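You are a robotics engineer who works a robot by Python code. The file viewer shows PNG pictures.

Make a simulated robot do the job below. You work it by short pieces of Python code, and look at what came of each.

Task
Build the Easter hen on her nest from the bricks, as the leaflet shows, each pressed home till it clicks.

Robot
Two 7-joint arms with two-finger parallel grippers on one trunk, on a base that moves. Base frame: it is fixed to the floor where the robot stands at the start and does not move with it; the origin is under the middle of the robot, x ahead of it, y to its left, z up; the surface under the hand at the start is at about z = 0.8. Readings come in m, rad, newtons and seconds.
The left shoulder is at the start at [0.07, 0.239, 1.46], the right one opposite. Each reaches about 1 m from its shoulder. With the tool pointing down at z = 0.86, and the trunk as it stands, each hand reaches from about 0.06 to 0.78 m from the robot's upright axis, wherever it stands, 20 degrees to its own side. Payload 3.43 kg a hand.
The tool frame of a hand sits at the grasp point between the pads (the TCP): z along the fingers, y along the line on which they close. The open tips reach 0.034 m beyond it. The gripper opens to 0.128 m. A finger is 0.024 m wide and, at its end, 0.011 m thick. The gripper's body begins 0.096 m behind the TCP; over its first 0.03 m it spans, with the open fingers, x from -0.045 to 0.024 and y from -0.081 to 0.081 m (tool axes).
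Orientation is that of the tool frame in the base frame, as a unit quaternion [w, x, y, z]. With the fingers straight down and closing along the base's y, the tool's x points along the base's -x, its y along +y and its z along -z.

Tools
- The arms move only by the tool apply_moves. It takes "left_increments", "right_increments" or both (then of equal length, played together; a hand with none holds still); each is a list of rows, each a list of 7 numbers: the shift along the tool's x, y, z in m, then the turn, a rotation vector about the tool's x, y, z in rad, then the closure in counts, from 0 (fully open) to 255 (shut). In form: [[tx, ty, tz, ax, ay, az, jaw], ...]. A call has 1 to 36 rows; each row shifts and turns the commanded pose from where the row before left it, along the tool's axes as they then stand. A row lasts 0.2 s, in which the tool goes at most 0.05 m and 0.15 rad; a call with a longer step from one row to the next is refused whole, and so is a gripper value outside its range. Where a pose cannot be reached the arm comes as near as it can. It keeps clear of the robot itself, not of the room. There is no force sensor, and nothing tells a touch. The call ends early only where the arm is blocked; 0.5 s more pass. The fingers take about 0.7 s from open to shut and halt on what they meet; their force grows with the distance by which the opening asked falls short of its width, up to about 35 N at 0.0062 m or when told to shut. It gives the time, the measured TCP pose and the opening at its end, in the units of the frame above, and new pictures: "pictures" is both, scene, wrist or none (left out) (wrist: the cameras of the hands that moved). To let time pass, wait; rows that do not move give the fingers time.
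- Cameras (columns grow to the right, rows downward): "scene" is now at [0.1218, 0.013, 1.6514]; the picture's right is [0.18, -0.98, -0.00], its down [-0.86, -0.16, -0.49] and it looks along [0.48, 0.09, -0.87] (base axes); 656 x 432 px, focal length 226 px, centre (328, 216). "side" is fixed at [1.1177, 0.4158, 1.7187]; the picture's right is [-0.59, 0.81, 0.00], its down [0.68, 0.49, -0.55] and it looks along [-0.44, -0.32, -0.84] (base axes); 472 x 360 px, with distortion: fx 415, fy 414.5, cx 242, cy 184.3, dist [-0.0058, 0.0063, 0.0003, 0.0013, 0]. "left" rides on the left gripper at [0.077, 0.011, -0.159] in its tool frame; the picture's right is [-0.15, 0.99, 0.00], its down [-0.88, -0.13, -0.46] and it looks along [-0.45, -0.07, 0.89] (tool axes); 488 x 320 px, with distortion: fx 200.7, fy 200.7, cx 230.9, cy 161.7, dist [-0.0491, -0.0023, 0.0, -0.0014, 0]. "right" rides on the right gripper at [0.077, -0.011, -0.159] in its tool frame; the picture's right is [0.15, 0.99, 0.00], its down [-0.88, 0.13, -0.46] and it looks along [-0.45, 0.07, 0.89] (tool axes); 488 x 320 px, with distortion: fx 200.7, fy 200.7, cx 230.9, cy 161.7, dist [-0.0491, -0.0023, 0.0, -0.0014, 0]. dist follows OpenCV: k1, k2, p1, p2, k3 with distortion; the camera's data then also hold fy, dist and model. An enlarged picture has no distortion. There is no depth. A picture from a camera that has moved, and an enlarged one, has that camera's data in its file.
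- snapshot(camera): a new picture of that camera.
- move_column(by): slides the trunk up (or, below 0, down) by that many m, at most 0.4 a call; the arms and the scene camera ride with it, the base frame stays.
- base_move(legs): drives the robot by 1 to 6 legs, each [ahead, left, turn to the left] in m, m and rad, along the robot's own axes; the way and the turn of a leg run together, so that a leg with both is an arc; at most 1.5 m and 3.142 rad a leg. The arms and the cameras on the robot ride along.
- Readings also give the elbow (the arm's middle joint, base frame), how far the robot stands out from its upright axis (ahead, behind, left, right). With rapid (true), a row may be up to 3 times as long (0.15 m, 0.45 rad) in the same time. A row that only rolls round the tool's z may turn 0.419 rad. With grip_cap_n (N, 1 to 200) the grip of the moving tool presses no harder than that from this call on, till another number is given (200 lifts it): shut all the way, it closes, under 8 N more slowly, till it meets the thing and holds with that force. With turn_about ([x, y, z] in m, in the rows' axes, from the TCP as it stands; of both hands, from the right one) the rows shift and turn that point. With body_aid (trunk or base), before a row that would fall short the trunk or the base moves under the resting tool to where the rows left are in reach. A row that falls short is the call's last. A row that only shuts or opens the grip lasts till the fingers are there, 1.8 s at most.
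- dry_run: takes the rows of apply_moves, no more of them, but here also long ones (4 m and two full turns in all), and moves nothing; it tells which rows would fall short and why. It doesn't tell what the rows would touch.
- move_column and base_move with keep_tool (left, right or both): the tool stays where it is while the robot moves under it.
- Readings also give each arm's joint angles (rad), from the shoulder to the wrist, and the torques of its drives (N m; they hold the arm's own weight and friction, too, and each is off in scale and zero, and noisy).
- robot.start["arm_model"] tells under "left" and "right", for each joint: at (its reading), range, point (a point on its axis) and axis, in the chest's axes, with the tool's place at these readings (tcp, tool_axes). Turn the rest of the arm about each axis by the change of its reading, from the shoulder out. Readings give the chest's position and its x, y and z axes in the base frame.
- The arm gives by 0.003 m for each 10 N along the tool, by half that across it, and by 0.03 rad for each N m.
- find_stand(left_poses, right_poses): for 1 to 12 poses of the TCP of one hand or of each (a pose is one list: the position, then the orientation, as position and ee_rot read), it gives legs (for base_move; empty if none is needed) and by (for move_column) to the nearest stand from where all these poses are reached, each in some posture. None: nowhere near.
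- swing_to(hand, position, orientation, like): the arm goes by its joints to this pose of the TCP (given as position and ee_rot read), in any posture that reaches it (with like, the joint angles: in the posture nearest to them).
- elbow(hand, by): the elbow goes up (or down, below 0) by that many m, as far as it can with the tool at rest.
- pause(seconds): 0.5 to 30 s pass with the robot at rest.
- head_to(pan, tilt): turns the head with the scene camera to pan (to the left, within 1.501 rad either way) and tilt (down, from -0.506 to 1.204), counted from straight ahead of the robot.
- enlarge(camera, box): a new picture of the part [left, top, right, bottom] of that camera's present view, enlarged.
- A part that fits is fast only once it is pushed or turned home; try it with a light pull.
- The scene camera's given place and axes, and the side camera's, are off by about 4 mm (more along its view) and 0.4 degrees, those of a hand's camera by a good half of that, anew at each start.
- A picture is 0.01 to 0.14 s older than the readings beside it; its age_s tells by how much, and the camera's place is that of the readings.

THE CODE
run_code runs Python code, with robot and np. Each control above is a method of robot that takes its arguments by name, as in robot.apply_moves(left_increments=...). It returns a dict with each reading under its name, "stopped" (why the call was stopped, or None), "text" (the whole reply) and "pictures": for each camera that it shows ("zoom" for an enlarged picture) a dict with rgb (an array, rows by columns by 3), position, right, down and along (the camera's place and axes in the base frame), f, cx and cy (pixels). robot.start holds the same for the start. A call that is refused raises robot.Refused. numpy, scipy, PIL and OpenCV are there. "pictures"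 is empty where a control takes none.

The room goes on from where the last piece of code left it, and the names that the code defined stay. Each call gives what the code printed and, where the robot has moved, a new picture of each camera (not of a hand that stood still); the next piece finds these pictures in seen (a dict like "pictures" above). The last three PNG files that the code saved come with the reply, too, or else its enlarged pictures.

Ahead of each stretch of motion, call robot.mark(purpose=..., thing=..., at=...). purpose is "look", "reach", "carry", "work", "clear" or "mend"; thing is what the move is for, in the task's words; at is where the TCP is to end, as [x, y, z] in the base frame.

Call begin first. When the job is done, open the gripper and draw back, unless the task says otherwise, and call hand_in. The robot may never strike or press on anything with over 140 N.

Request:
begin()

```text
The code runs in /workdir/runs/start0.
t: 0.0
left_position: [0.5171, 0.2722, 1.0886]
left_ee_rot: [-0.001, 0.0, 1.0, 0.0]
left_width: 0.1278
left_joint angles: [0.901, 0.859, -1.058, 2.04, 1.18, -1.731, 1.038]
left_joint torques: [23.22, 8.58, 6.79, 1.87, -0.08, 0.01, -0.05]
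left_elbow: [0.3148, 0.5459, 1.2858]
right_position: [0.4995, -0.158, 1.0627]
right_ee_rot: [-0.001, -0.001, 1.0, 0.0]
right_width: 0.128
right_joint angles: [0.796, 0.579, -1.018, 2.051, 1.018, -1.89, 1.197]
right_joint torques: [17.29, 4.08, 7.7, 4.0, -0.06, -0.09, -0.06]
right_elbow: [0.3483, -0.4538, 1.2119]
trunk travel left (down, up): [-0.94, 0.0]
robot x, y, heading: [0.0001, 0.003, 0.001]
stands out: [0.57, 0.299, 0.628, 0.532]
chest position: [0.0055, 0.0001, 1.4593]
chest axes: [[1.0, 0.0, -0.0037], [0.0, 1.0, -0.0005], [0.0037, 0.0005, 1.0]]
head pan, tilt: [0.185, 1.054]
at 0 s; pictures: scene, right, left, side
```

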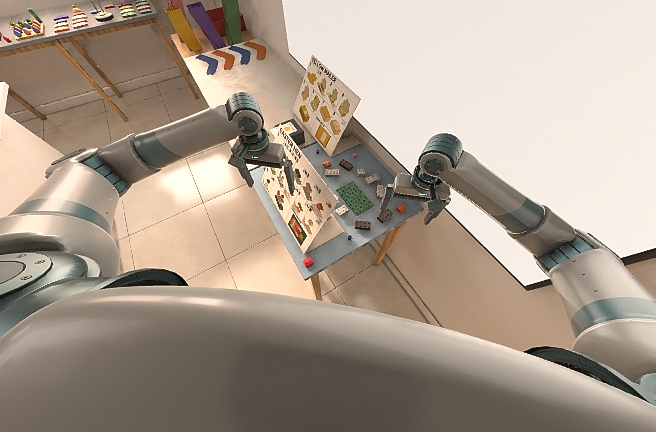

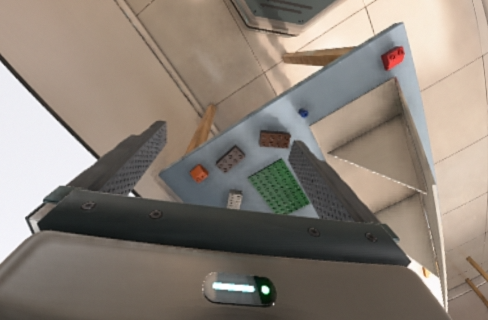

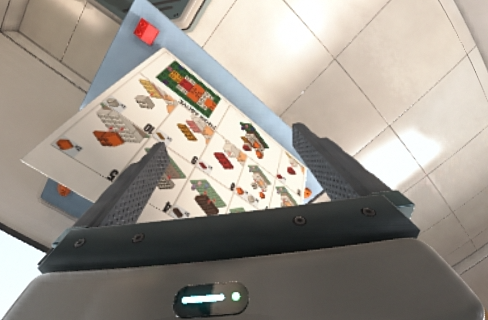

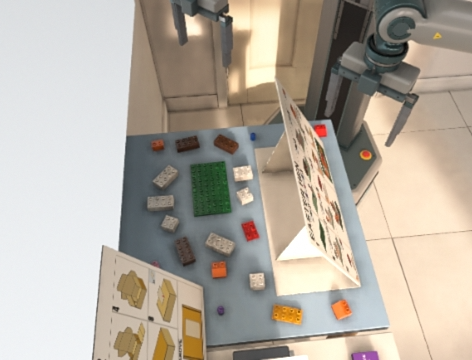

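```python
from PIL import Image
import json
print(robot.start.keys())
for k,v in robot.start['pictures'].items():
    print(k,{a:(b if a!='rgb' else b.shape) for a,b in v.items()})
r=robot.enlarge(camera='scene',box=[250,110,360,270])
print(r['text'])
r=robot.enlarge(camera='left',box=[20,40,330,230])
r=robot.enlarge(camera='side',box=[125,110,365,340])
```

```text
dict_keys(['stopped', 'text', 't', 'left_position', 'left_ee_rot', 'left_width', 'left_joint angles', 'left_joint torques', 'left_elbow', 'right_position', 'right_ee_rot', 'right_width', 'right_joint angles', 'right_joint torques', 'right_elbow', 'trunk travel left (down, up)', 'robot x, y, heading', 'stands out', 'chest position', 'chest axes', 'head pan, tilt', 'pictures', 'arm_model'])
scene {'position': array([0.1218, 0.013 , 1.6514]), 'right': array([ 1.834e-01, -9.830e-01, -2.000e-04]), 'down': array([-0.8563, -0.1597, -0.4911]), 'along': array([ 0.4827,  0.0903, -0.8711]), 'f': 225.6, 'cx': 328.0, 'cy': 216.0, 'age_s': 0.104, 'rgb': (432, 656, 3)}
right {'position': array([ 0.4221, -0.1693,  1.2204]), 'right': array([-0.1474,  0.989 ,  0.0012]), 'down': array([0.8814, 0.1308, 0.4539]), 'along': array([ 0.4488,  0.068 , -0.891 ]), 'f': 200.7, 'cx': 230.9, 'cy': 161.7, 'fy': 200.7, 'dist': array([-0.0491, -0.0023,  0.    , -0.0014,  0.    ]), 'model': 'radial', 'age_s': 0.109, 'rgb': (320, 488, 3)}
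left {'position': array([0.4386, 0.2838, 1.247 ]), 'right': array([ 1.461e-01,  9.893e-01, -4.000e-04]), 'down': array([ 0.8823, -0.1301,  0.4525]), 'along': array([ 0.4476, -0.0665, -0.8918]), 'f': 200.7, 'cx': 230.9, 'cy': 161.7, 'fy': 200.7, 'dist': array([-0.0491, -0.0023,  0.    , -0.0014,  0.    ]), 'model': 'radial', 'age_s': 0.112, 'rgb': (320, 488, 3)}
side {'position': array([1.1177, 0.4158, 1.7187]), 'right': array([-0.5871,  0.8095,  0.    ]), 'down': array([ 0.6786,  0.4921, -0.5454]), 'along': array([-0.4415, -0.3202, -0.8382]), 'f': 415.0, 'cx': 242.0, 'cy': 184.3, 'fy': 414.5, 'dist': array([-0.0058,  0.0063,  0.0003,  0.0013,  0.    ]), 'model': 'radial', 'age_s': 0.104, 'rgb': (360, 472, 3)}
2.70 times; it has an f, cx and cy of its own
at 0 s; pictures: 002_zoom.png, 003_zoom.png, 004_zoom.png
```

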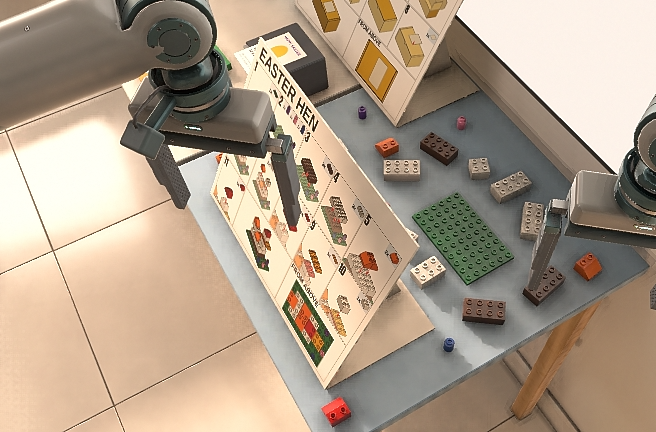

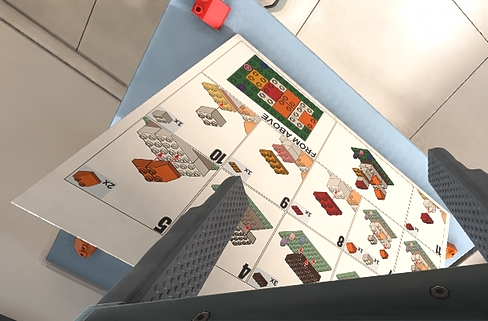

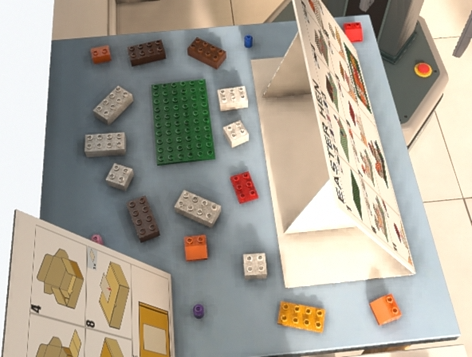

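```python
import cv2
def zoom(cam,box):
    r=robot.enlarge(camera=cam,box=[float(b) for b in box]); return r['pictures']['zoom']
z=zoom('scene',[262,118,338,190]);print(z['rgb'].shape,z['f'],z['cx'],z['cy'],z.keys())
z=zoom('scene',[262,180,338,252]);print(z['rgb'].shape,z['f'],z['cx'],z['cy'])
z=zoom('left',[130,50,230,125]);print(z['rgb'].shape,z['f'],z['cx'],z['cy'],z['along'],z['right'])
```

```text
(432, 656, 3) 1353.6 496.0 588.0 dict_keys(['position', 'right', 'down', 'along', 'f', 'cx', 'cy', 'age_s', 'rgb'])
(432, 656, 3) 1353.6 496.0 216.0
(321, 488, 3) 823.4 458.1 471.7 [ 0.4476 -0.0665 -0.8918] [ 1.461e-01  9.893e-01 -4.000e-04]
at 0 s; pictures: 005_zoom.png, 006_zoom.png, 007_zoom.png
```

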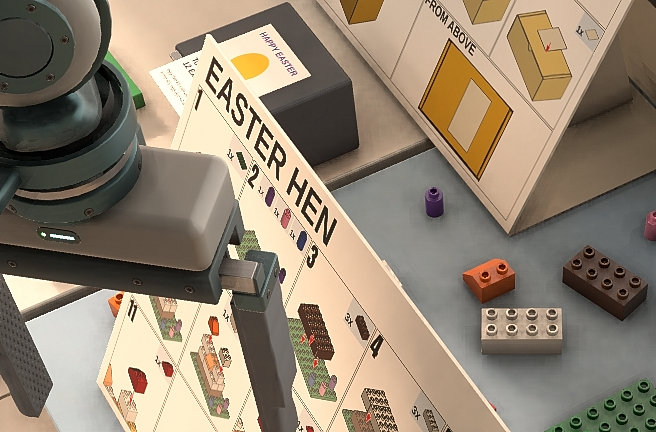

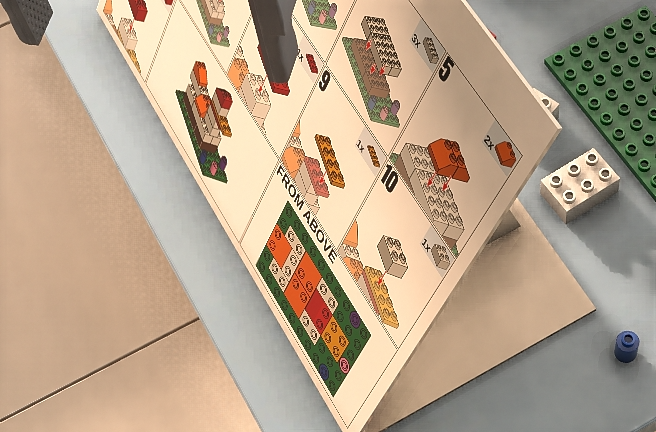

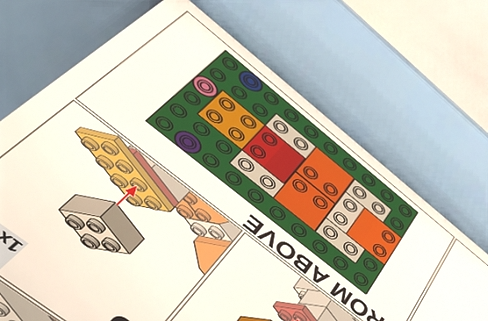

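```python
def proj(c,P):
    P=np.asarray(P,float);d=P-c['position']
    x=d@c['right'];y=d@c['down'];z=d@c['along']
    x=x/z;y=y/z
    if 'dist' in c and c['dist'] is not None:
        k1,k2,p1,p2,k3=c['dist'];r2=x*x+y*y;rad=1+k1*r2+k2*r2**2+k3*r2**3
        x,y=x*rad+2*p1*x*y+p2*(r2+2*x*x), y*rad+p1*(r2+2*y*y)+2*p2*x*y
    return np.stack([c['f']*x+c['cx'],c.get('fy',c['f'])*y+c['cy']],-1)
def ray(c,uv):
    uv=np.asarray(uv,float)
    K=np.array([[c['f'],0,c['cx']],[0,c.get('fy',c['f']),c['cy']],[0,0,1]])
    dist=np.array(c['dist'],float) if 'dist' in c and c['dist'] is not None else np.zeros(5)
    xy=cv2.undistortPoints(uv.reshape(-1,1,2),K,dist).reshape(-1,2)
    d=xy[:,:1]*c['right']+xy[:,1:]*c['down']+c['along']
    d/=np.linalg.norm(d,axis=1,keepdims=True)
    return d.reshape(uv.shape[:-1]+(3,))
def onz(c,uv,z):
    d=ray(c,uv);t=(z-c['position'][2])/d[...,2]
    return c['position']+d*t[...,None]
def tri(obs):
    A=np.zeros((3,3));b=np.zeros(3)
    for c,uv in obs:
        d=ray(c,uv);M=np.eye(3)-np.outer(d,d);A+=M;b+=M@c['position']
    P=np.linalg.solve(A,b)
    return P,[np.round(proj(c,P)-np.array(uv),1) for c,uv in obs]
def tiles(cam,box,k=6,ov=0.9):
    W,H={'scene':(656,432),'side':(472,360),'left':(488,320),'right':(488,320)}[cam]
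    w,h=W/k,H/k
    l,t,r,b=box
    nx=max(1,int(np.ceil((r-l-w)/(w*ov)))+1);ny=max(1,int(np.ceil((b-t-h)/(h*ov)))+1)
    out=[]
    for y in np.linspace(t,max(t,b-h),ny):
        for x in np.linspace(l,max(l,r-w),nx):
            x0=min(max(x,0),W-w);y0=min(max(y,0),H-h)
            out.append(zoom(cam,[x0,y0,x0+w,y0+h]))
    return out
def render(ts,P):
    H,W=P.shape[:2];acc=np.zeros((H,W,3),np.float32);best=np.zeros((H,W),np.float32)
    for c in ts:
        uv=proj(c,P).astype(np.float32);h,w=c['rgb'].shape[:2]
        m=np.minimum(np.minimum(uv[...,0]+.5,w-1-uv[...,0]),np.minimum(uv[...,1]+.5,h-1-uv[...,1]))
        m[((P-c['position'])@c['along'])<=0]=0
        im=cv2.remap(c['rgb'],uv[...,0],uv[...,1],cv2.INTER_CUBIC)
        s=m>best;acc[s]=im[s];best[s]=m[s]
    return acc.astype(np.uint8)
def plane(o,ex,ey,w,h,res):
    u,v=np.meshgrid(np.arange(int(w/res))*res,np.arange(int(h/res))*res)
    return o+u[...,None]*ex+v[...,None]*ey
def mosaic(ts,c0,box,k=6):
    l,t,r,b=box
    u,v=np.meshgrid(l+np.arange(int((r-l)*k))/k,t+np.arange(int((b-t)*k))/k)
    cc={a:c0[a] for a in ('position','right','down','along','f','cx','cy')}
    d=((u-cc['cx'])/cc['f'])[...,None]*cc['right']+((v-cc['cy'])/cc['f'])[...,None]*cc['down']+cc['along']
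    im=render(ts,cc['position']+d)
    cc.update(f=cc['f']*k,cx=(cc['cx']-l)*k,cy=(cc['cy']-t)*k,rgb=im)
    return cc
def save(im,n): Image.fromarray(im).save(n)
S0=robot.start['pictures']
T_scene=tiles('scene',[240,50,440,285]);T_side=tiles('side',[95,70,395,360]);T_left=tiles('left',[10,0,340,230]);T_right=tiles('right',[150,15,450,290])
M_scene=mosaic(T_scene,S0['scene'],[240,50,440,285],5)
M_side=mosaic(T_side,S0['side'],[95,70,395,360],4)
M_left=mosaic(T_left,S0['left'],[0,0,340,230],4)
save(M_scene['rgb'],'ms.png');save(M_side['rgb'],'md.png');save(M_left['rgb'],'ml.png')
```

```text
at 0 s; pictures: ms.png, md.png, ml.png
```

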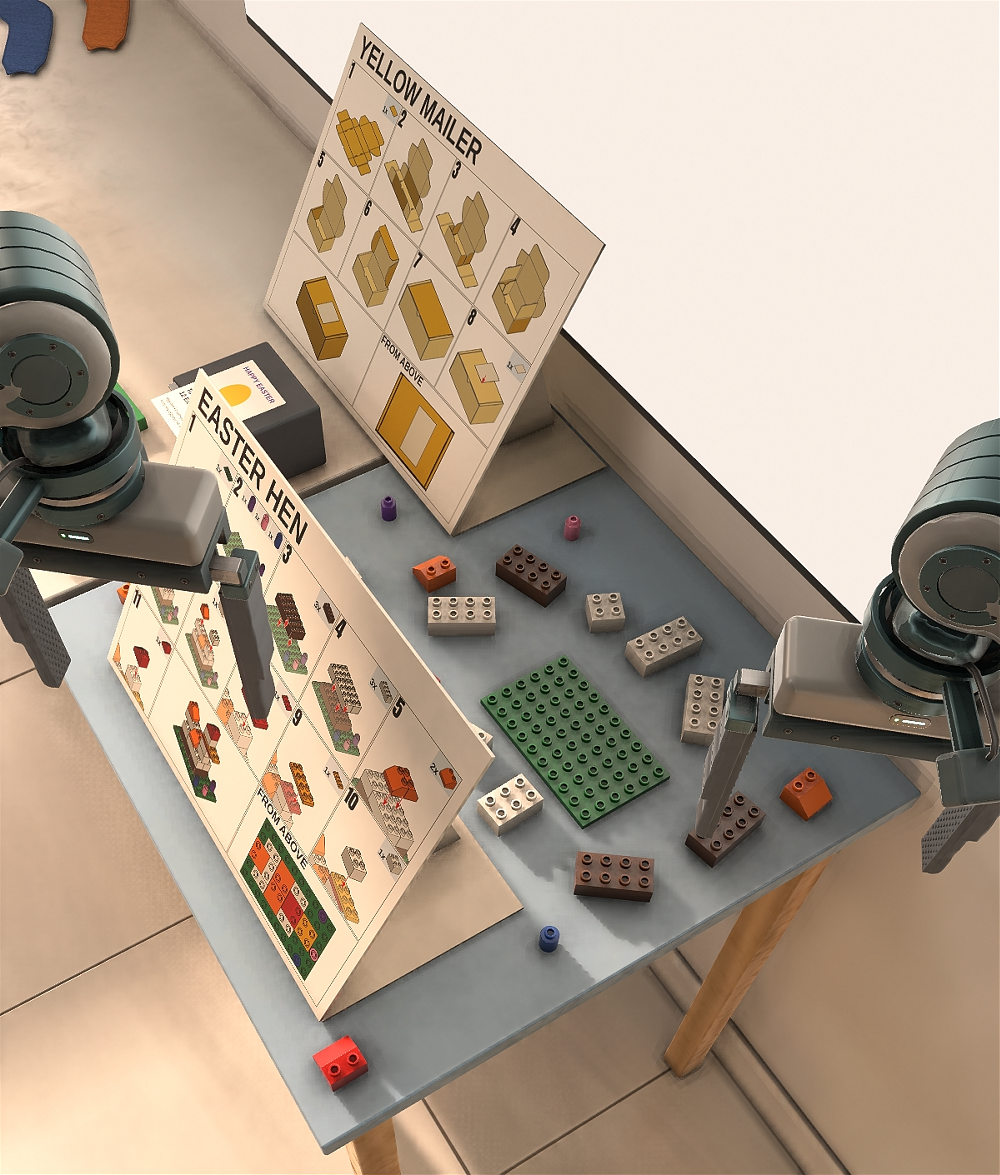

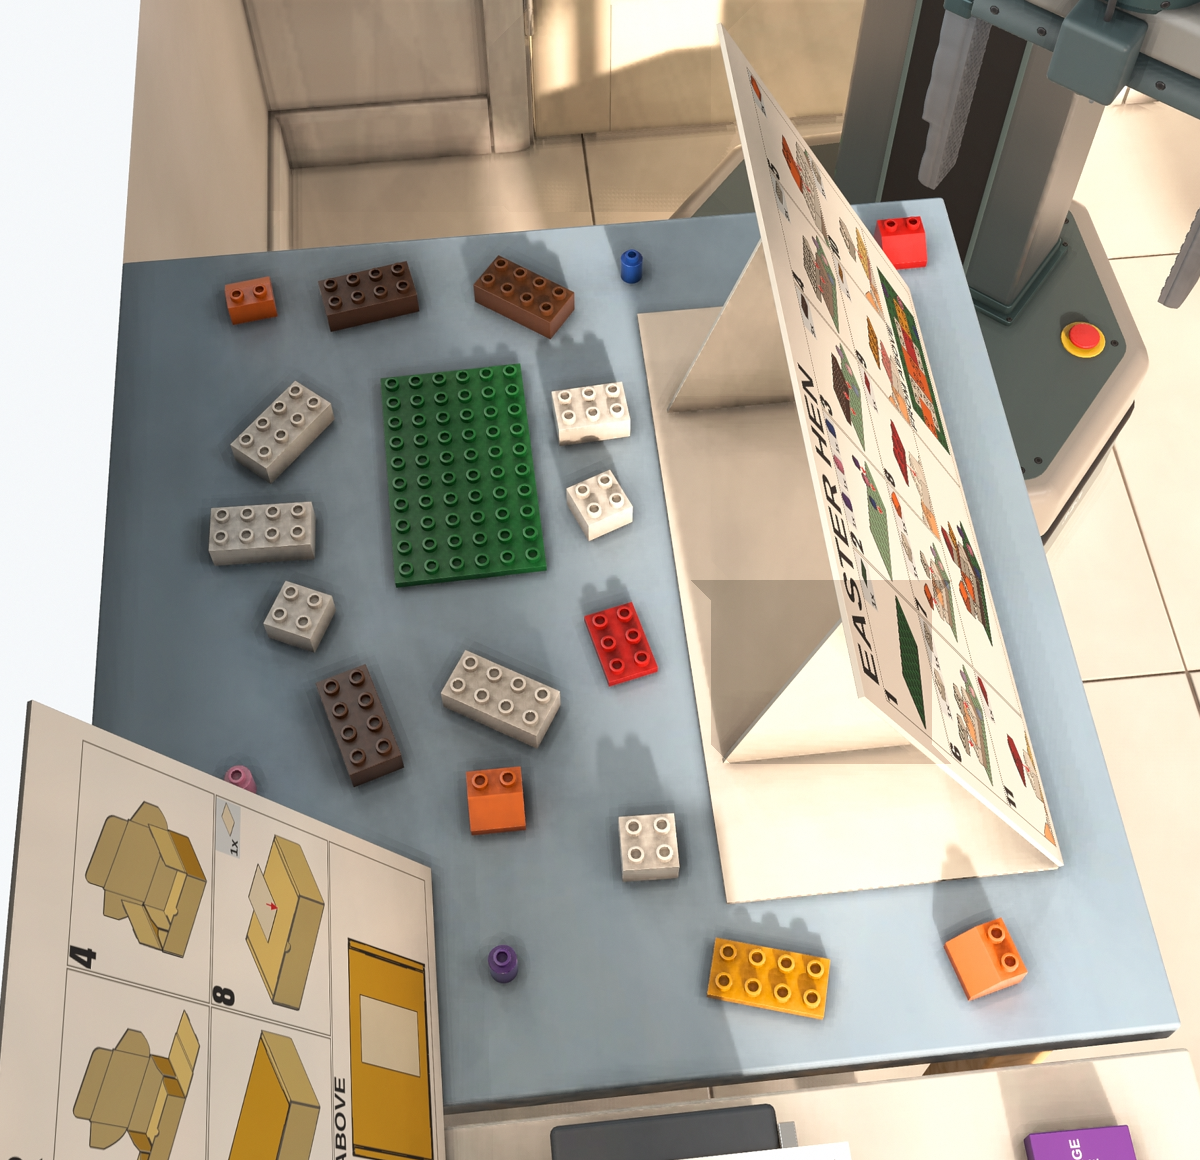

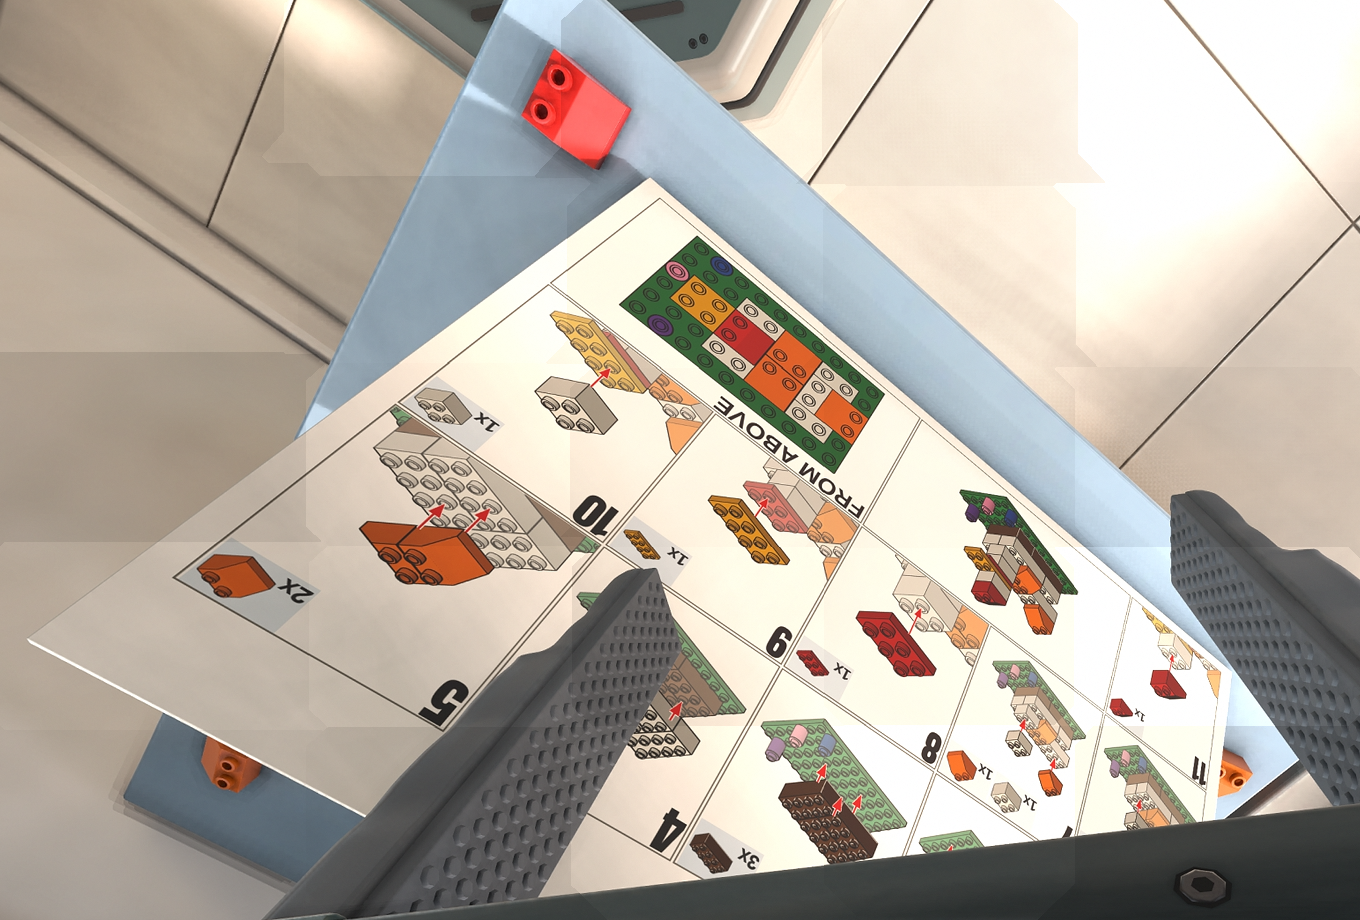

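```python
TR=tri([(M_scene,(494,756)),(M_side,(720,26)),(M_left,(28,641))])
BR=tri([(M_scene,(320,1020)),(M_left,(650,178))])
TL=tri([(M_scene,(200,368)),(M_side,(860,695))])
BL=tri([(M_scene,(108,660)),(M_side,(1060,866)),(M_left,(1230,670))])
for a in (TL,TR,BL,BR):print(a)
ex=(TR[0]-TL[0]+BR[0]-BL[0])/2;W=np.linalg.norm(ex);ex/=W
ey=(BL[0]-TL[0]+BR[0]-TR[0])/2;Hh=np.linalg.norm(ey);ey/=Hh
print(W,Hh,ex,ey,ex@ey)
LO=(TL[0]+TR[0]+BL[0]+BR[0])/4-ex*W/2-ey*Hh/2;Lex,Ley,LW,LH=ex,ey,W,Hh
P=plane(LO-ex*.005-ey*.005,ex,ey,W+.01,Hh+.01,0.00028)
save(render(T_scene,P),'l1.png');save(render(T_side,P),'l2.png');save(render(T_left,P),'l3.png')
```

```text
(array([0.80791683, 0.33088997, 1.07215849]), [array([-3.4,  0.3]), array([-5.9, -1.2])])
(array([0.49685726, 0.05325996, 1.06984079]), [array([-6.1,  5.5]), array([-5.8, -5.7]), array([11.9, 10.7])])
(array([0.70635125, 0.44054771, 0.80885296]), [array([-2.6,  4.2]), array([-8.3, -2.3]), array([5.6, 5. ])])
(array([0.39731873, 0.16106781, 0.82113703]), [array([-3. ,  2.2]), array([-3. ,  5.6])])
0.4168287963336089 0.29575651293597943 [-0.74382108 -0.66827186  0.01195501] [-0.33998255  0.36764293 -0.86559259] -0.0031473979818112704
at 0 s; pictures: l1.png, l2.png, l3.png
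```

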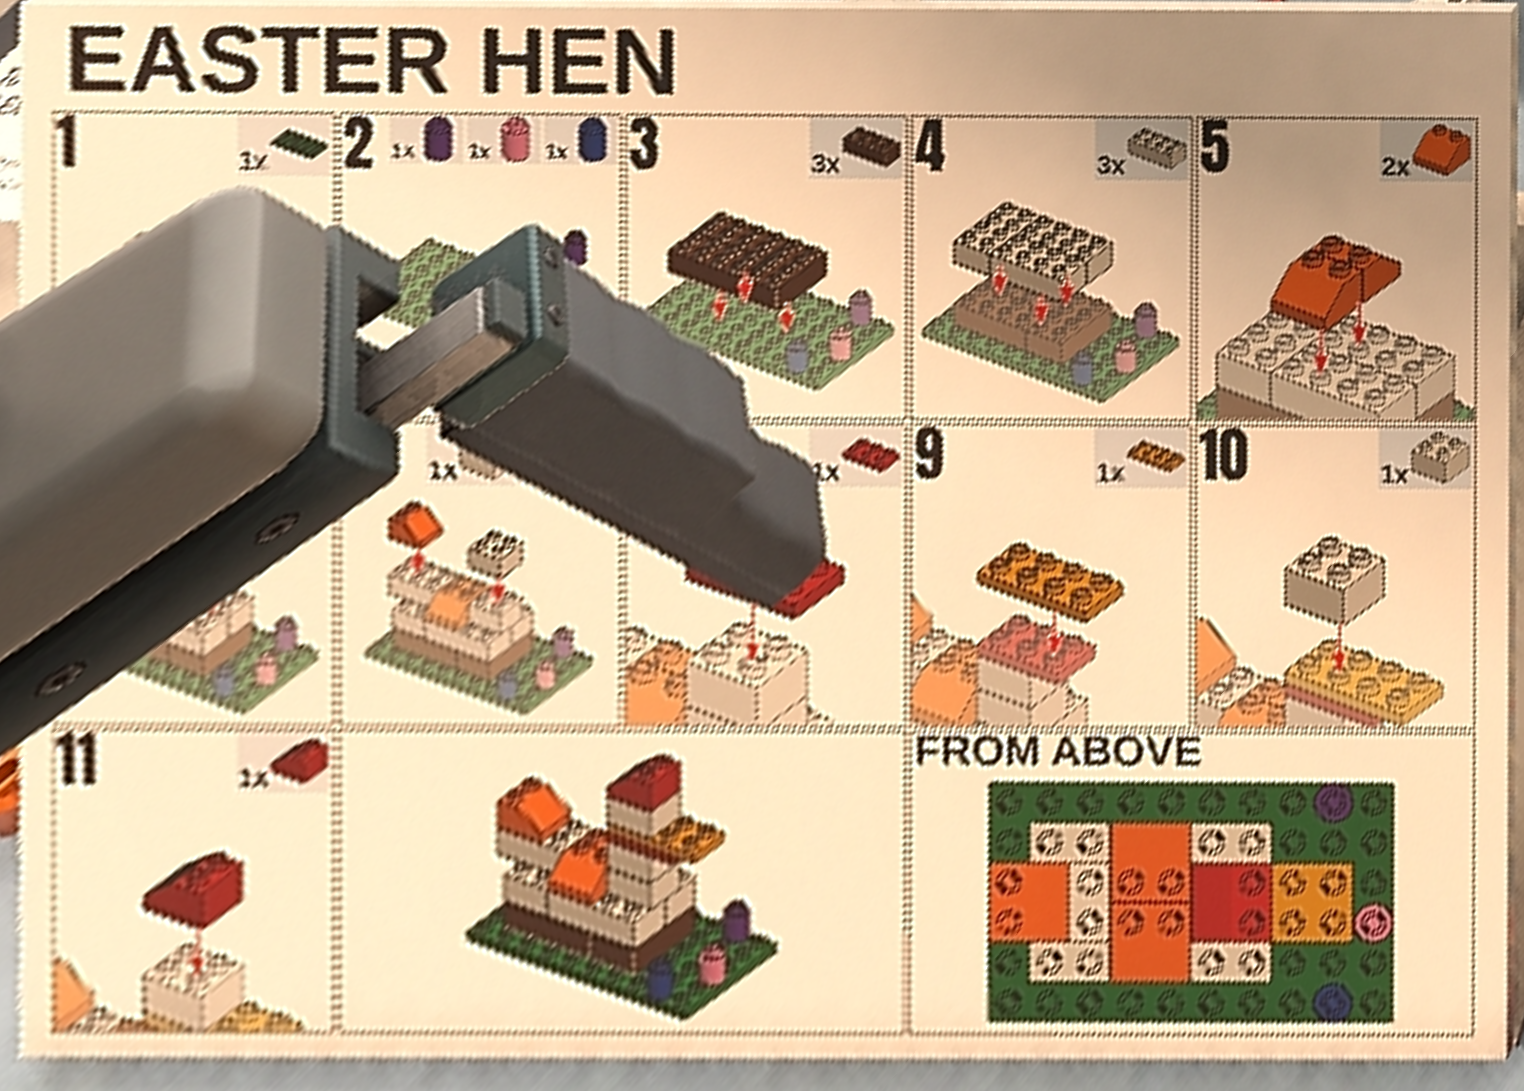

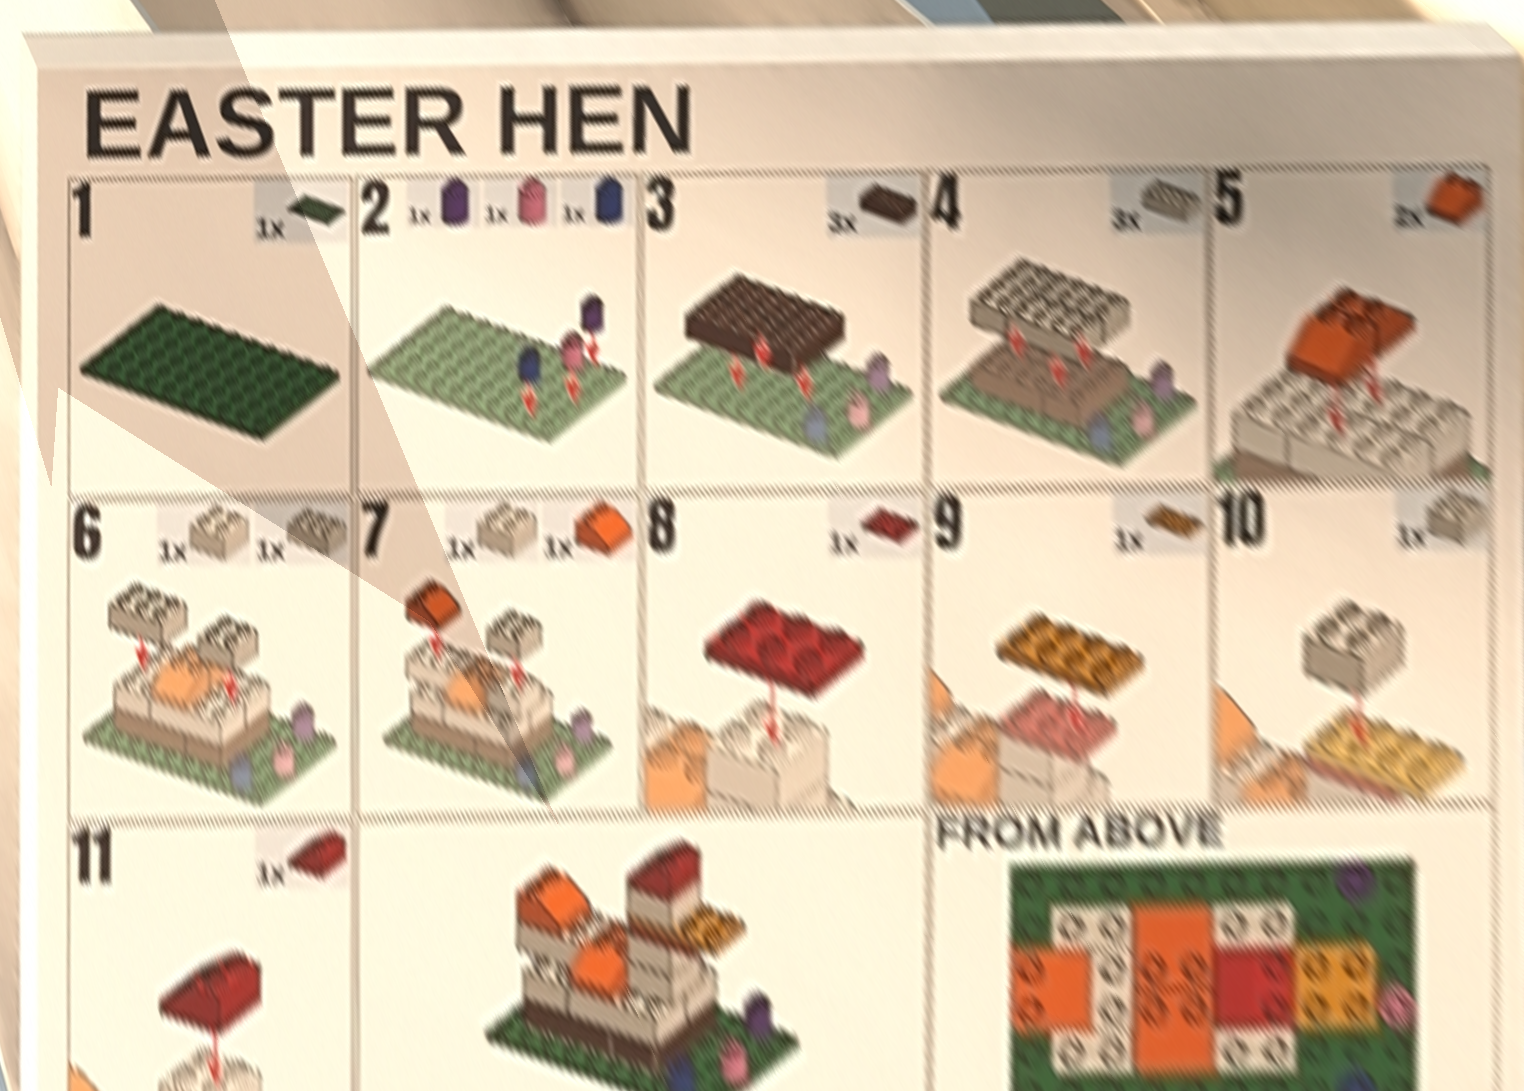

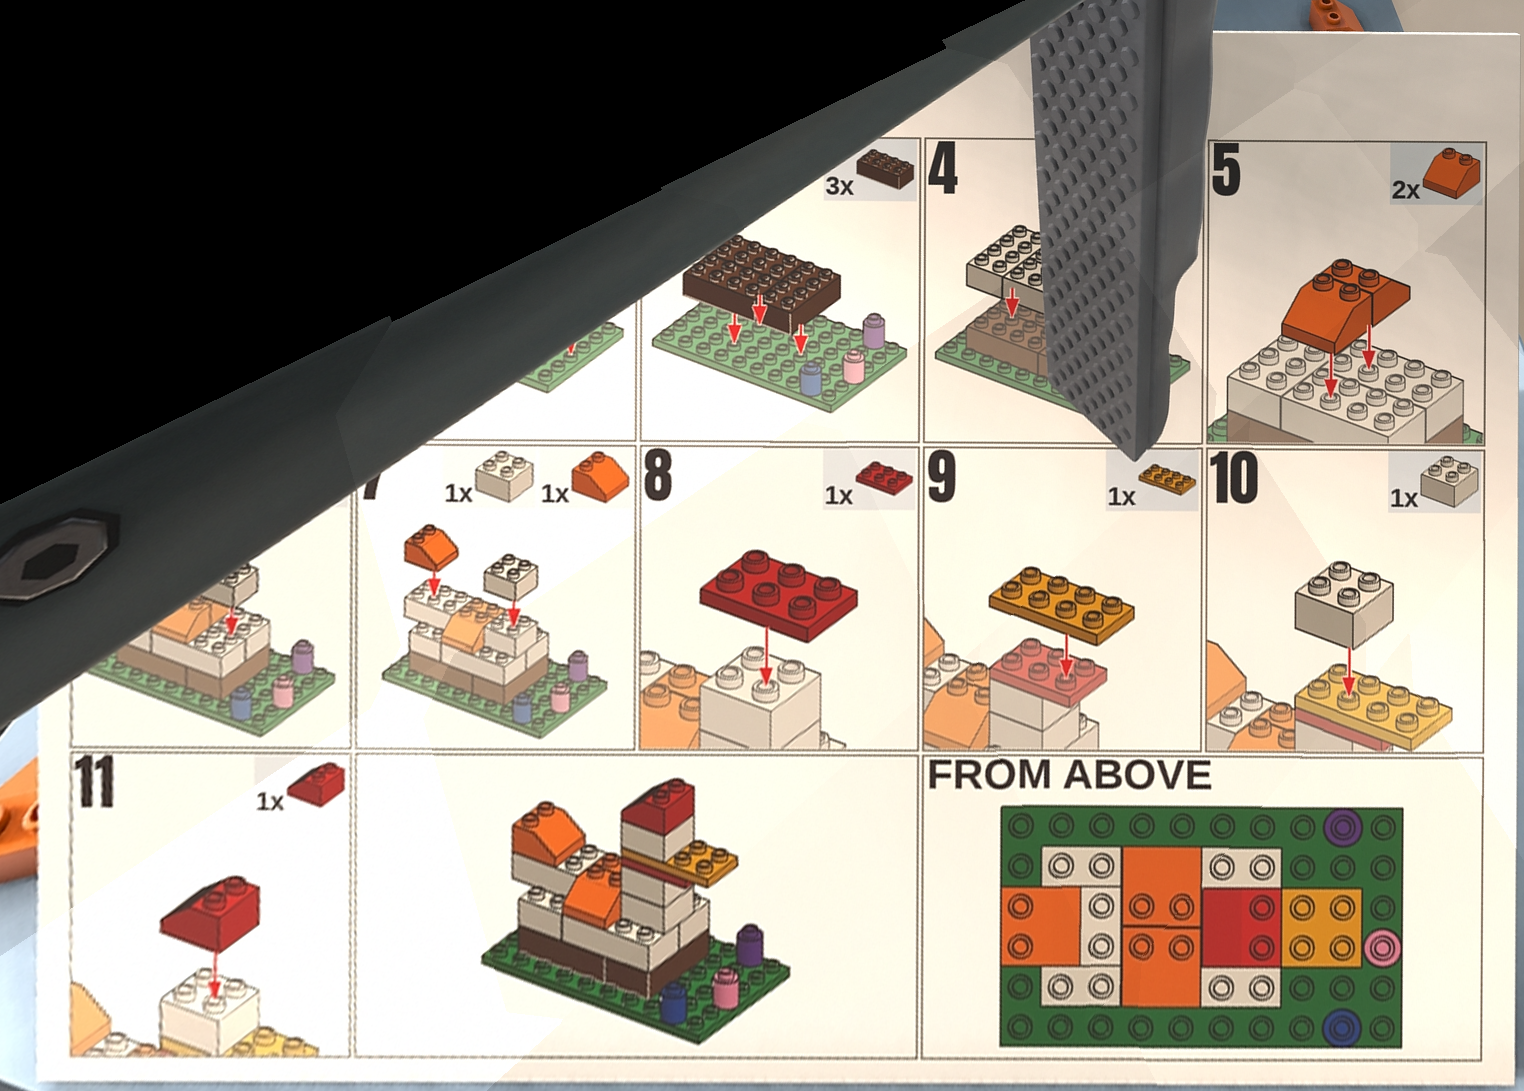

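```python
def lp(x0,y0,x1,y1,k,ts):
    o=LO-Lex*.005-Ley*.005+Lex*x0*.00028+Ley*y0*.00028
    return render(ts,plane(o,Lex,Ley,(x1-x0)*.00028,(y1-y0)*.00028,.00028/k))
a=lp(640,200,1490,445,2,T_left);b=lp(350,445,1200,750,2,T_left);c=lp(440,760,1430,1060,1.717,T_left)
w=min(a.shape[1],b.shape[1],c.shape[1])
save(np.vstack([a[:,:w],b[:,:w],c[:,:w]]),'l1.png')
for n,o in dict(
 tabNR=[(M_scene,(921,795)),(M_side,(122,264))],
 tabNL=[(M_scene,(324,1147)),(M_side,(943,199))],
 blue=[(M_scene,(549,932)),(M_side,(632,255))],
 purple=[(M_scene,(389,501)),(M_side,(502,957))],
 pink=[(M_scene,(573,520)),(M_side,(238,775))],
 s_nr=[(M_scene,(657,771)),(M_side,(391,383))],
 s_nl=[(M_scene,(586,812)),(M_side,(510,370))],
 s_fr=[(M_scene,(563,661)),(M_side,(405,568))],
 s_fl=[(M_scene,(493,698)),(M_side,(532,553))],
 mailTR=[(M_scene,(604,243)),(M_side,(31,701))],
 mailBR=[(M_scene,(452,534)),(M_side,(432,868))],
 standN=[(M_scene,(524,908)),(M_side,(639,314))],
 ).items(): 
    P,e=tri(o);print(n,P.round(4),e)
M_right=mosaic(T_right,S0['right'],[150,15,450,290],4);save(M_right['rgb'],'mr.png')
print(json.dumps(robot.start['arm_model'],default=lambda x:x.tolist()))
```

```text
tabNR [ 0.699  -0.3022  0.8061] [array([-5.5,  2.1]), array([-5.9, -3.4])]
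tabNL [0.3065 0.1405 0.8076] [array([-7.2,  1.3]), array([-7.4, -1.2])]
blue [ 4.986e-01 -4.000e-04  8.321e-01] [array([-5.1,  1.3]), array([-5.6, -1.9])]
purple [0.9361 0.2217 0.8307] [array([-4.7,  1.1]), array([-8.5, -2.6])]
pink [0.9423 0.0376 0.8317] [array([-4.8,  1.7]), array([-8., -3.])]
s_nr [ 0.6738 -0.0726  0.8191] [array([-4.2,  1.4]), array([-5.2, -2.2])]
s_nl [ 0.6199 -0.0155  0.8205] [array([-5.8,  1.6]), array([-7. , -2.7])]
s_fr [0.7778 0.0242 0.8193] [array([-4.5,  1.4]), array([-6.4, -2.4])]
s_fl [0.7238 0.0814 0.8202] [array([-5.2,  1.4]), array([-7.2, -2.4])]
mailTR [1.0167 0.0452 1.0719] [array([-4.9,  2.6]), array([-9.4, -4.1])]
mailBR [0.917  0.1554 0.8161] [array([-5.9,  1.6]), array([-10.2,  -3.3])]
standN [0.5251 0.0234 0.8118] [array([-6.3,  1.5]), array([-7.2, -2.3])]
{"left": {"at": [0.90024, 0.85835, -1.05767, 2.04064, 1.18037, -1.73172, 1.03812], "range": [[-1.15192, 2.96706], [-0.40143, 2.56563], [-2.56563, 2.56563], [0.03491, 2.51327], [-2.86234, 2.86234], [-2.00713, 2.00713], [-3.00197, 3.00197]], "point": [[0.0646, 0.1626, 0.0007], [0.0646, 0.2387, 0.0007], [0.1306, 0.336, -0.0512], [0.3115, 0.5444, -0.1731], [0.3924, 0.4664, -0.1676], [0.5069, 0.2718, -0.1303], [0.5073, 0.2718, -0.1853]], "axis": [[0.0, -1.0, -0.0005], [0.6185, -0.0004, 0.7857], [-0.5136, -0.757, 0.404], [-0.2469, -0.3205, -0.9145], [-0.5002, 0.8504, -0.163], [-0.8615, -0.5078, -0.0056], [-0.0062, -0.0005, 1.0]], "slides": [false, false, false, false, false, false, false], "tcp": [0.5084, 0.2719, -0.3663], "tool_axes": [[-1.0, 0.0001, -0.0062], [0.0001, 1.0, 0.0005], [0.0062, 0.0005, -1.0]]}, "right": {"at": [0.79552, 0.57893, -1.017, 2.05059, 1.01753, -1.89002, 1.19764], "range": [[-1.15192, 2.96706], [-0.40143, 2.56563], [-2.56563, 2.56563], [0.03491, 2.51327], [-2.86234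, 2.86234], [-2.00713, 2.00713], [-3.00197, 3.00197]], "point": [[0.0646, -0.164, 0.0005], [0.0646, -0.2401, 0.0005], [0.1417, -0.3104, -0.0746], [0.3445, -0.4511, -0.2479], [0.4095, -0.361, -0.23], [0.4883, -0.1587, -0.1575], [0.4886, -0.1587, -0.2125]], "axis": [[0.0, -1.0, -0.0005], [-0.6973, 0.0003, -0.7168], [0.6, -0.5468, -0.5839], [0.3868, -0.4406, 0.8101], [0.3441, 0.884, 0.3165], [0.9312, -0.3646, 0.0057], [0.0064, 0.0005, -1.0]], "slides": [false, false, false, false, false, false, false], "tcp": [0.4898, -0.1586, -0.3935], "tool_axes": [[-1.0, 0.0, -0.0064], [0.0, 1.0, 0.0005], [0.0064, 0.0005, -1.0]]}}
at 0 s; pictures: l1.png, mr.png
```

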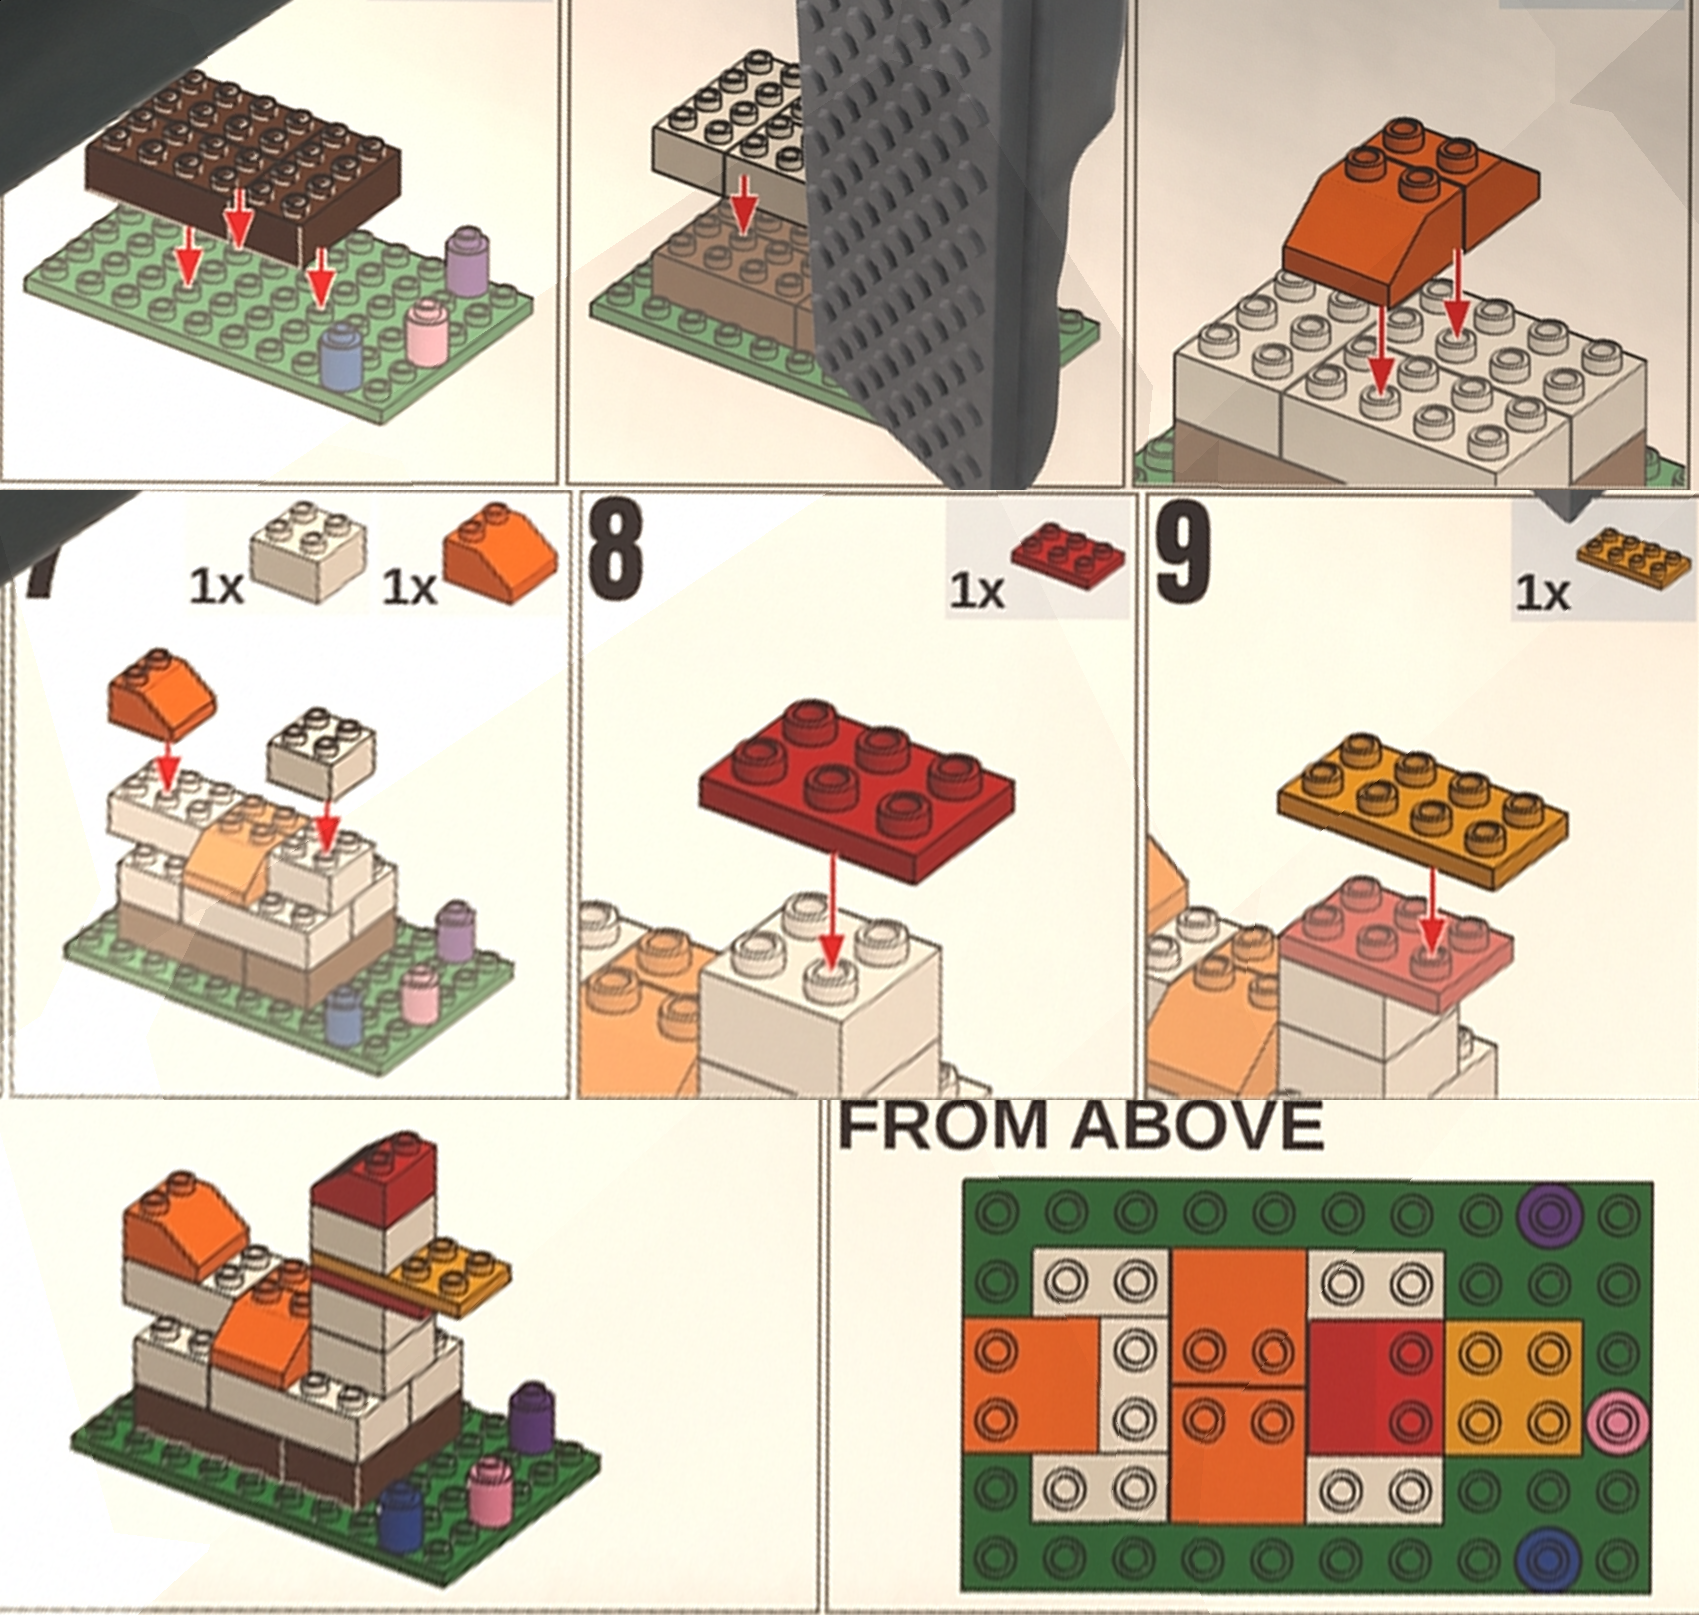

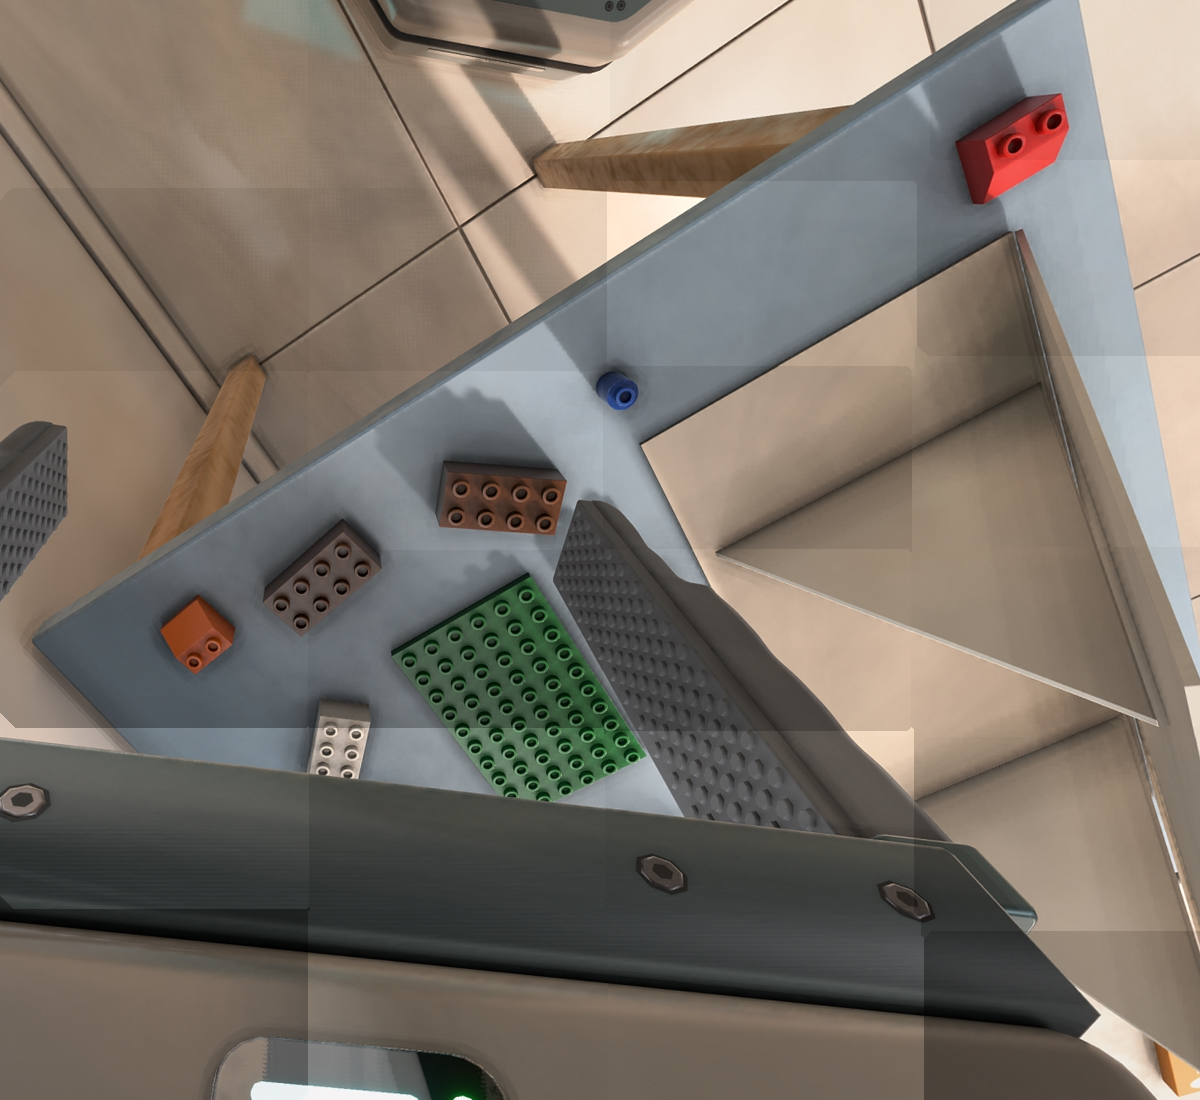

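```python
TH=np.radians(43.0)
U=np.array([np.cos(TH),np.sin(TH),0]);V=np.array([-np.sin(TH),np.cos(TH),0]);Z=np.array([0,0,1.])
def uvz(P): P=np.asarray(P);return np.stack([P@U,P@V,P[...,2]],-1)
def xyz(u,v,z): return u*U+v*V+z*Z
for n,P in dict(TL=TL[0],TR=TR[0],BL=BL[0],BR=BR[0],tabNR=[0.699,-0.3022,0.8061],tabNL=[0.3065,0.1405,0.8076],mailTR=[1.0167,0.0452,1.0719],mailBR=[0.917,0.1554,0.8161],stand=[0.5251,0.0234,0.8118],s_nr=[0.6738,-0.0726,0.8191],s_fl=[0.7238,0.0814,0.8202],rsh=[.07,-.239,1.46],lsh=[.07,.239,1.46],relb=robot.start['right_elbow'],rt=robot.start['right_position'],lt=robot.start['left_position']).items(): print(n,uvz(P).round(3))
print('skirting',[uvz(onz(M_scene,p,0.0)).round(3) for p in [(665,958),(850,1172),(685,955),(900,1172)]])
print('skirting side',[uvz(onz(M_side,p,0.0)).round(3) for p in [(292,170),(292,245),(490,152),(840,135)]])
print('window',[uvz(onz(M_scene,p,0.9)).round(3) for p in [(250,22),(570,335),(770,620)]])
def top(ts,z,u0=.28,u1=1.0,v0=-.74,v1=-.05,res=.0006,grid=True):
    P=plane(xyz(u1,v1,z),-V,-U,v1-v0,u1-u0,res);im=render(ts,P).copy()
    if grid:
        for u in np.arange(np.ceil(u0*20)/20,u1,.05):
            y=int((u1-u)/res);cv2.line(im,(0,y),(12,y),(255,0,0),1);cv2.putText(im,'%.2f'%u,(14,y+4),0,.4,(255,0,0),1)
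        for v in np.arange(np.ceil(v0*20)/20,v1,.05):
            x=int((v1-v)/res);cv2.line(im,(x,0),(x,12),(255,0,0),1);cv2.putText(im,'%.2f'%v,(x-18,24),0,.4,(255,0,0),1)
    return im
save(top(T_side,.832),'t1.png');save(top(T_scene,.832),'t2.png')
z=robot.snapshot(camera='scene')['pictures']['scene'];save(cv2.resize(z['rgb'],None,fx=2,fy=2,interpolation=cv2.INTER_CUBIC),'s.png')
```

```text
TL [ 0.817 -0.309  1.072]
TR [ 0.4  -0.3   1.07]
BL [ 0.817 -0.16   0.809]
BR [ 0.4   -0.153  0.821]
tabNR [ 0.305 -0.698  0.806]
tabNL [ 0.32  -0.106  0.808]
mailTR [ 0.774 -0.66   1.072]
mailBR [ 0.777 -0.512  0.816]
stand [ 0.4   -0.341  0.812]
s_nr [ 0.443 -0.513  0.819]
s_fl [ 0.585 -0.434  0.82 ]
rsh [-0.112 -0.223  1.46 ]
lsh [0.214 0.127 1.46 ]
relb [-0.055 -0.569  1.212]
rt [ 0.258 -0.456  1.063]
lt [ 0.564 -0.154  1.089]
skirting [array([ 0.497, -0.748,  0.   ]), array([ 0.093, -0.767,  0.   ]), array([ 0.485, -0.778,  0.   ]), array([ 0.054, -0.827,  0.   ])]
skirting side [array([-0.533, -0.671,  0.   ]), array([-0.396, -0.675,  0.   ]), array([-0.533, -0.395,  0.   ]), array([-0.505,  0.099,  0.   ])]
window [array([ 1.591, -0.733,  0.9  ]), array([ 0.872, -0.722,  0.9  ]), array([ 0.478, -0.649,  0.9  ])]
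at 0 s; pictures: t1.png, t2.png, s.png
```

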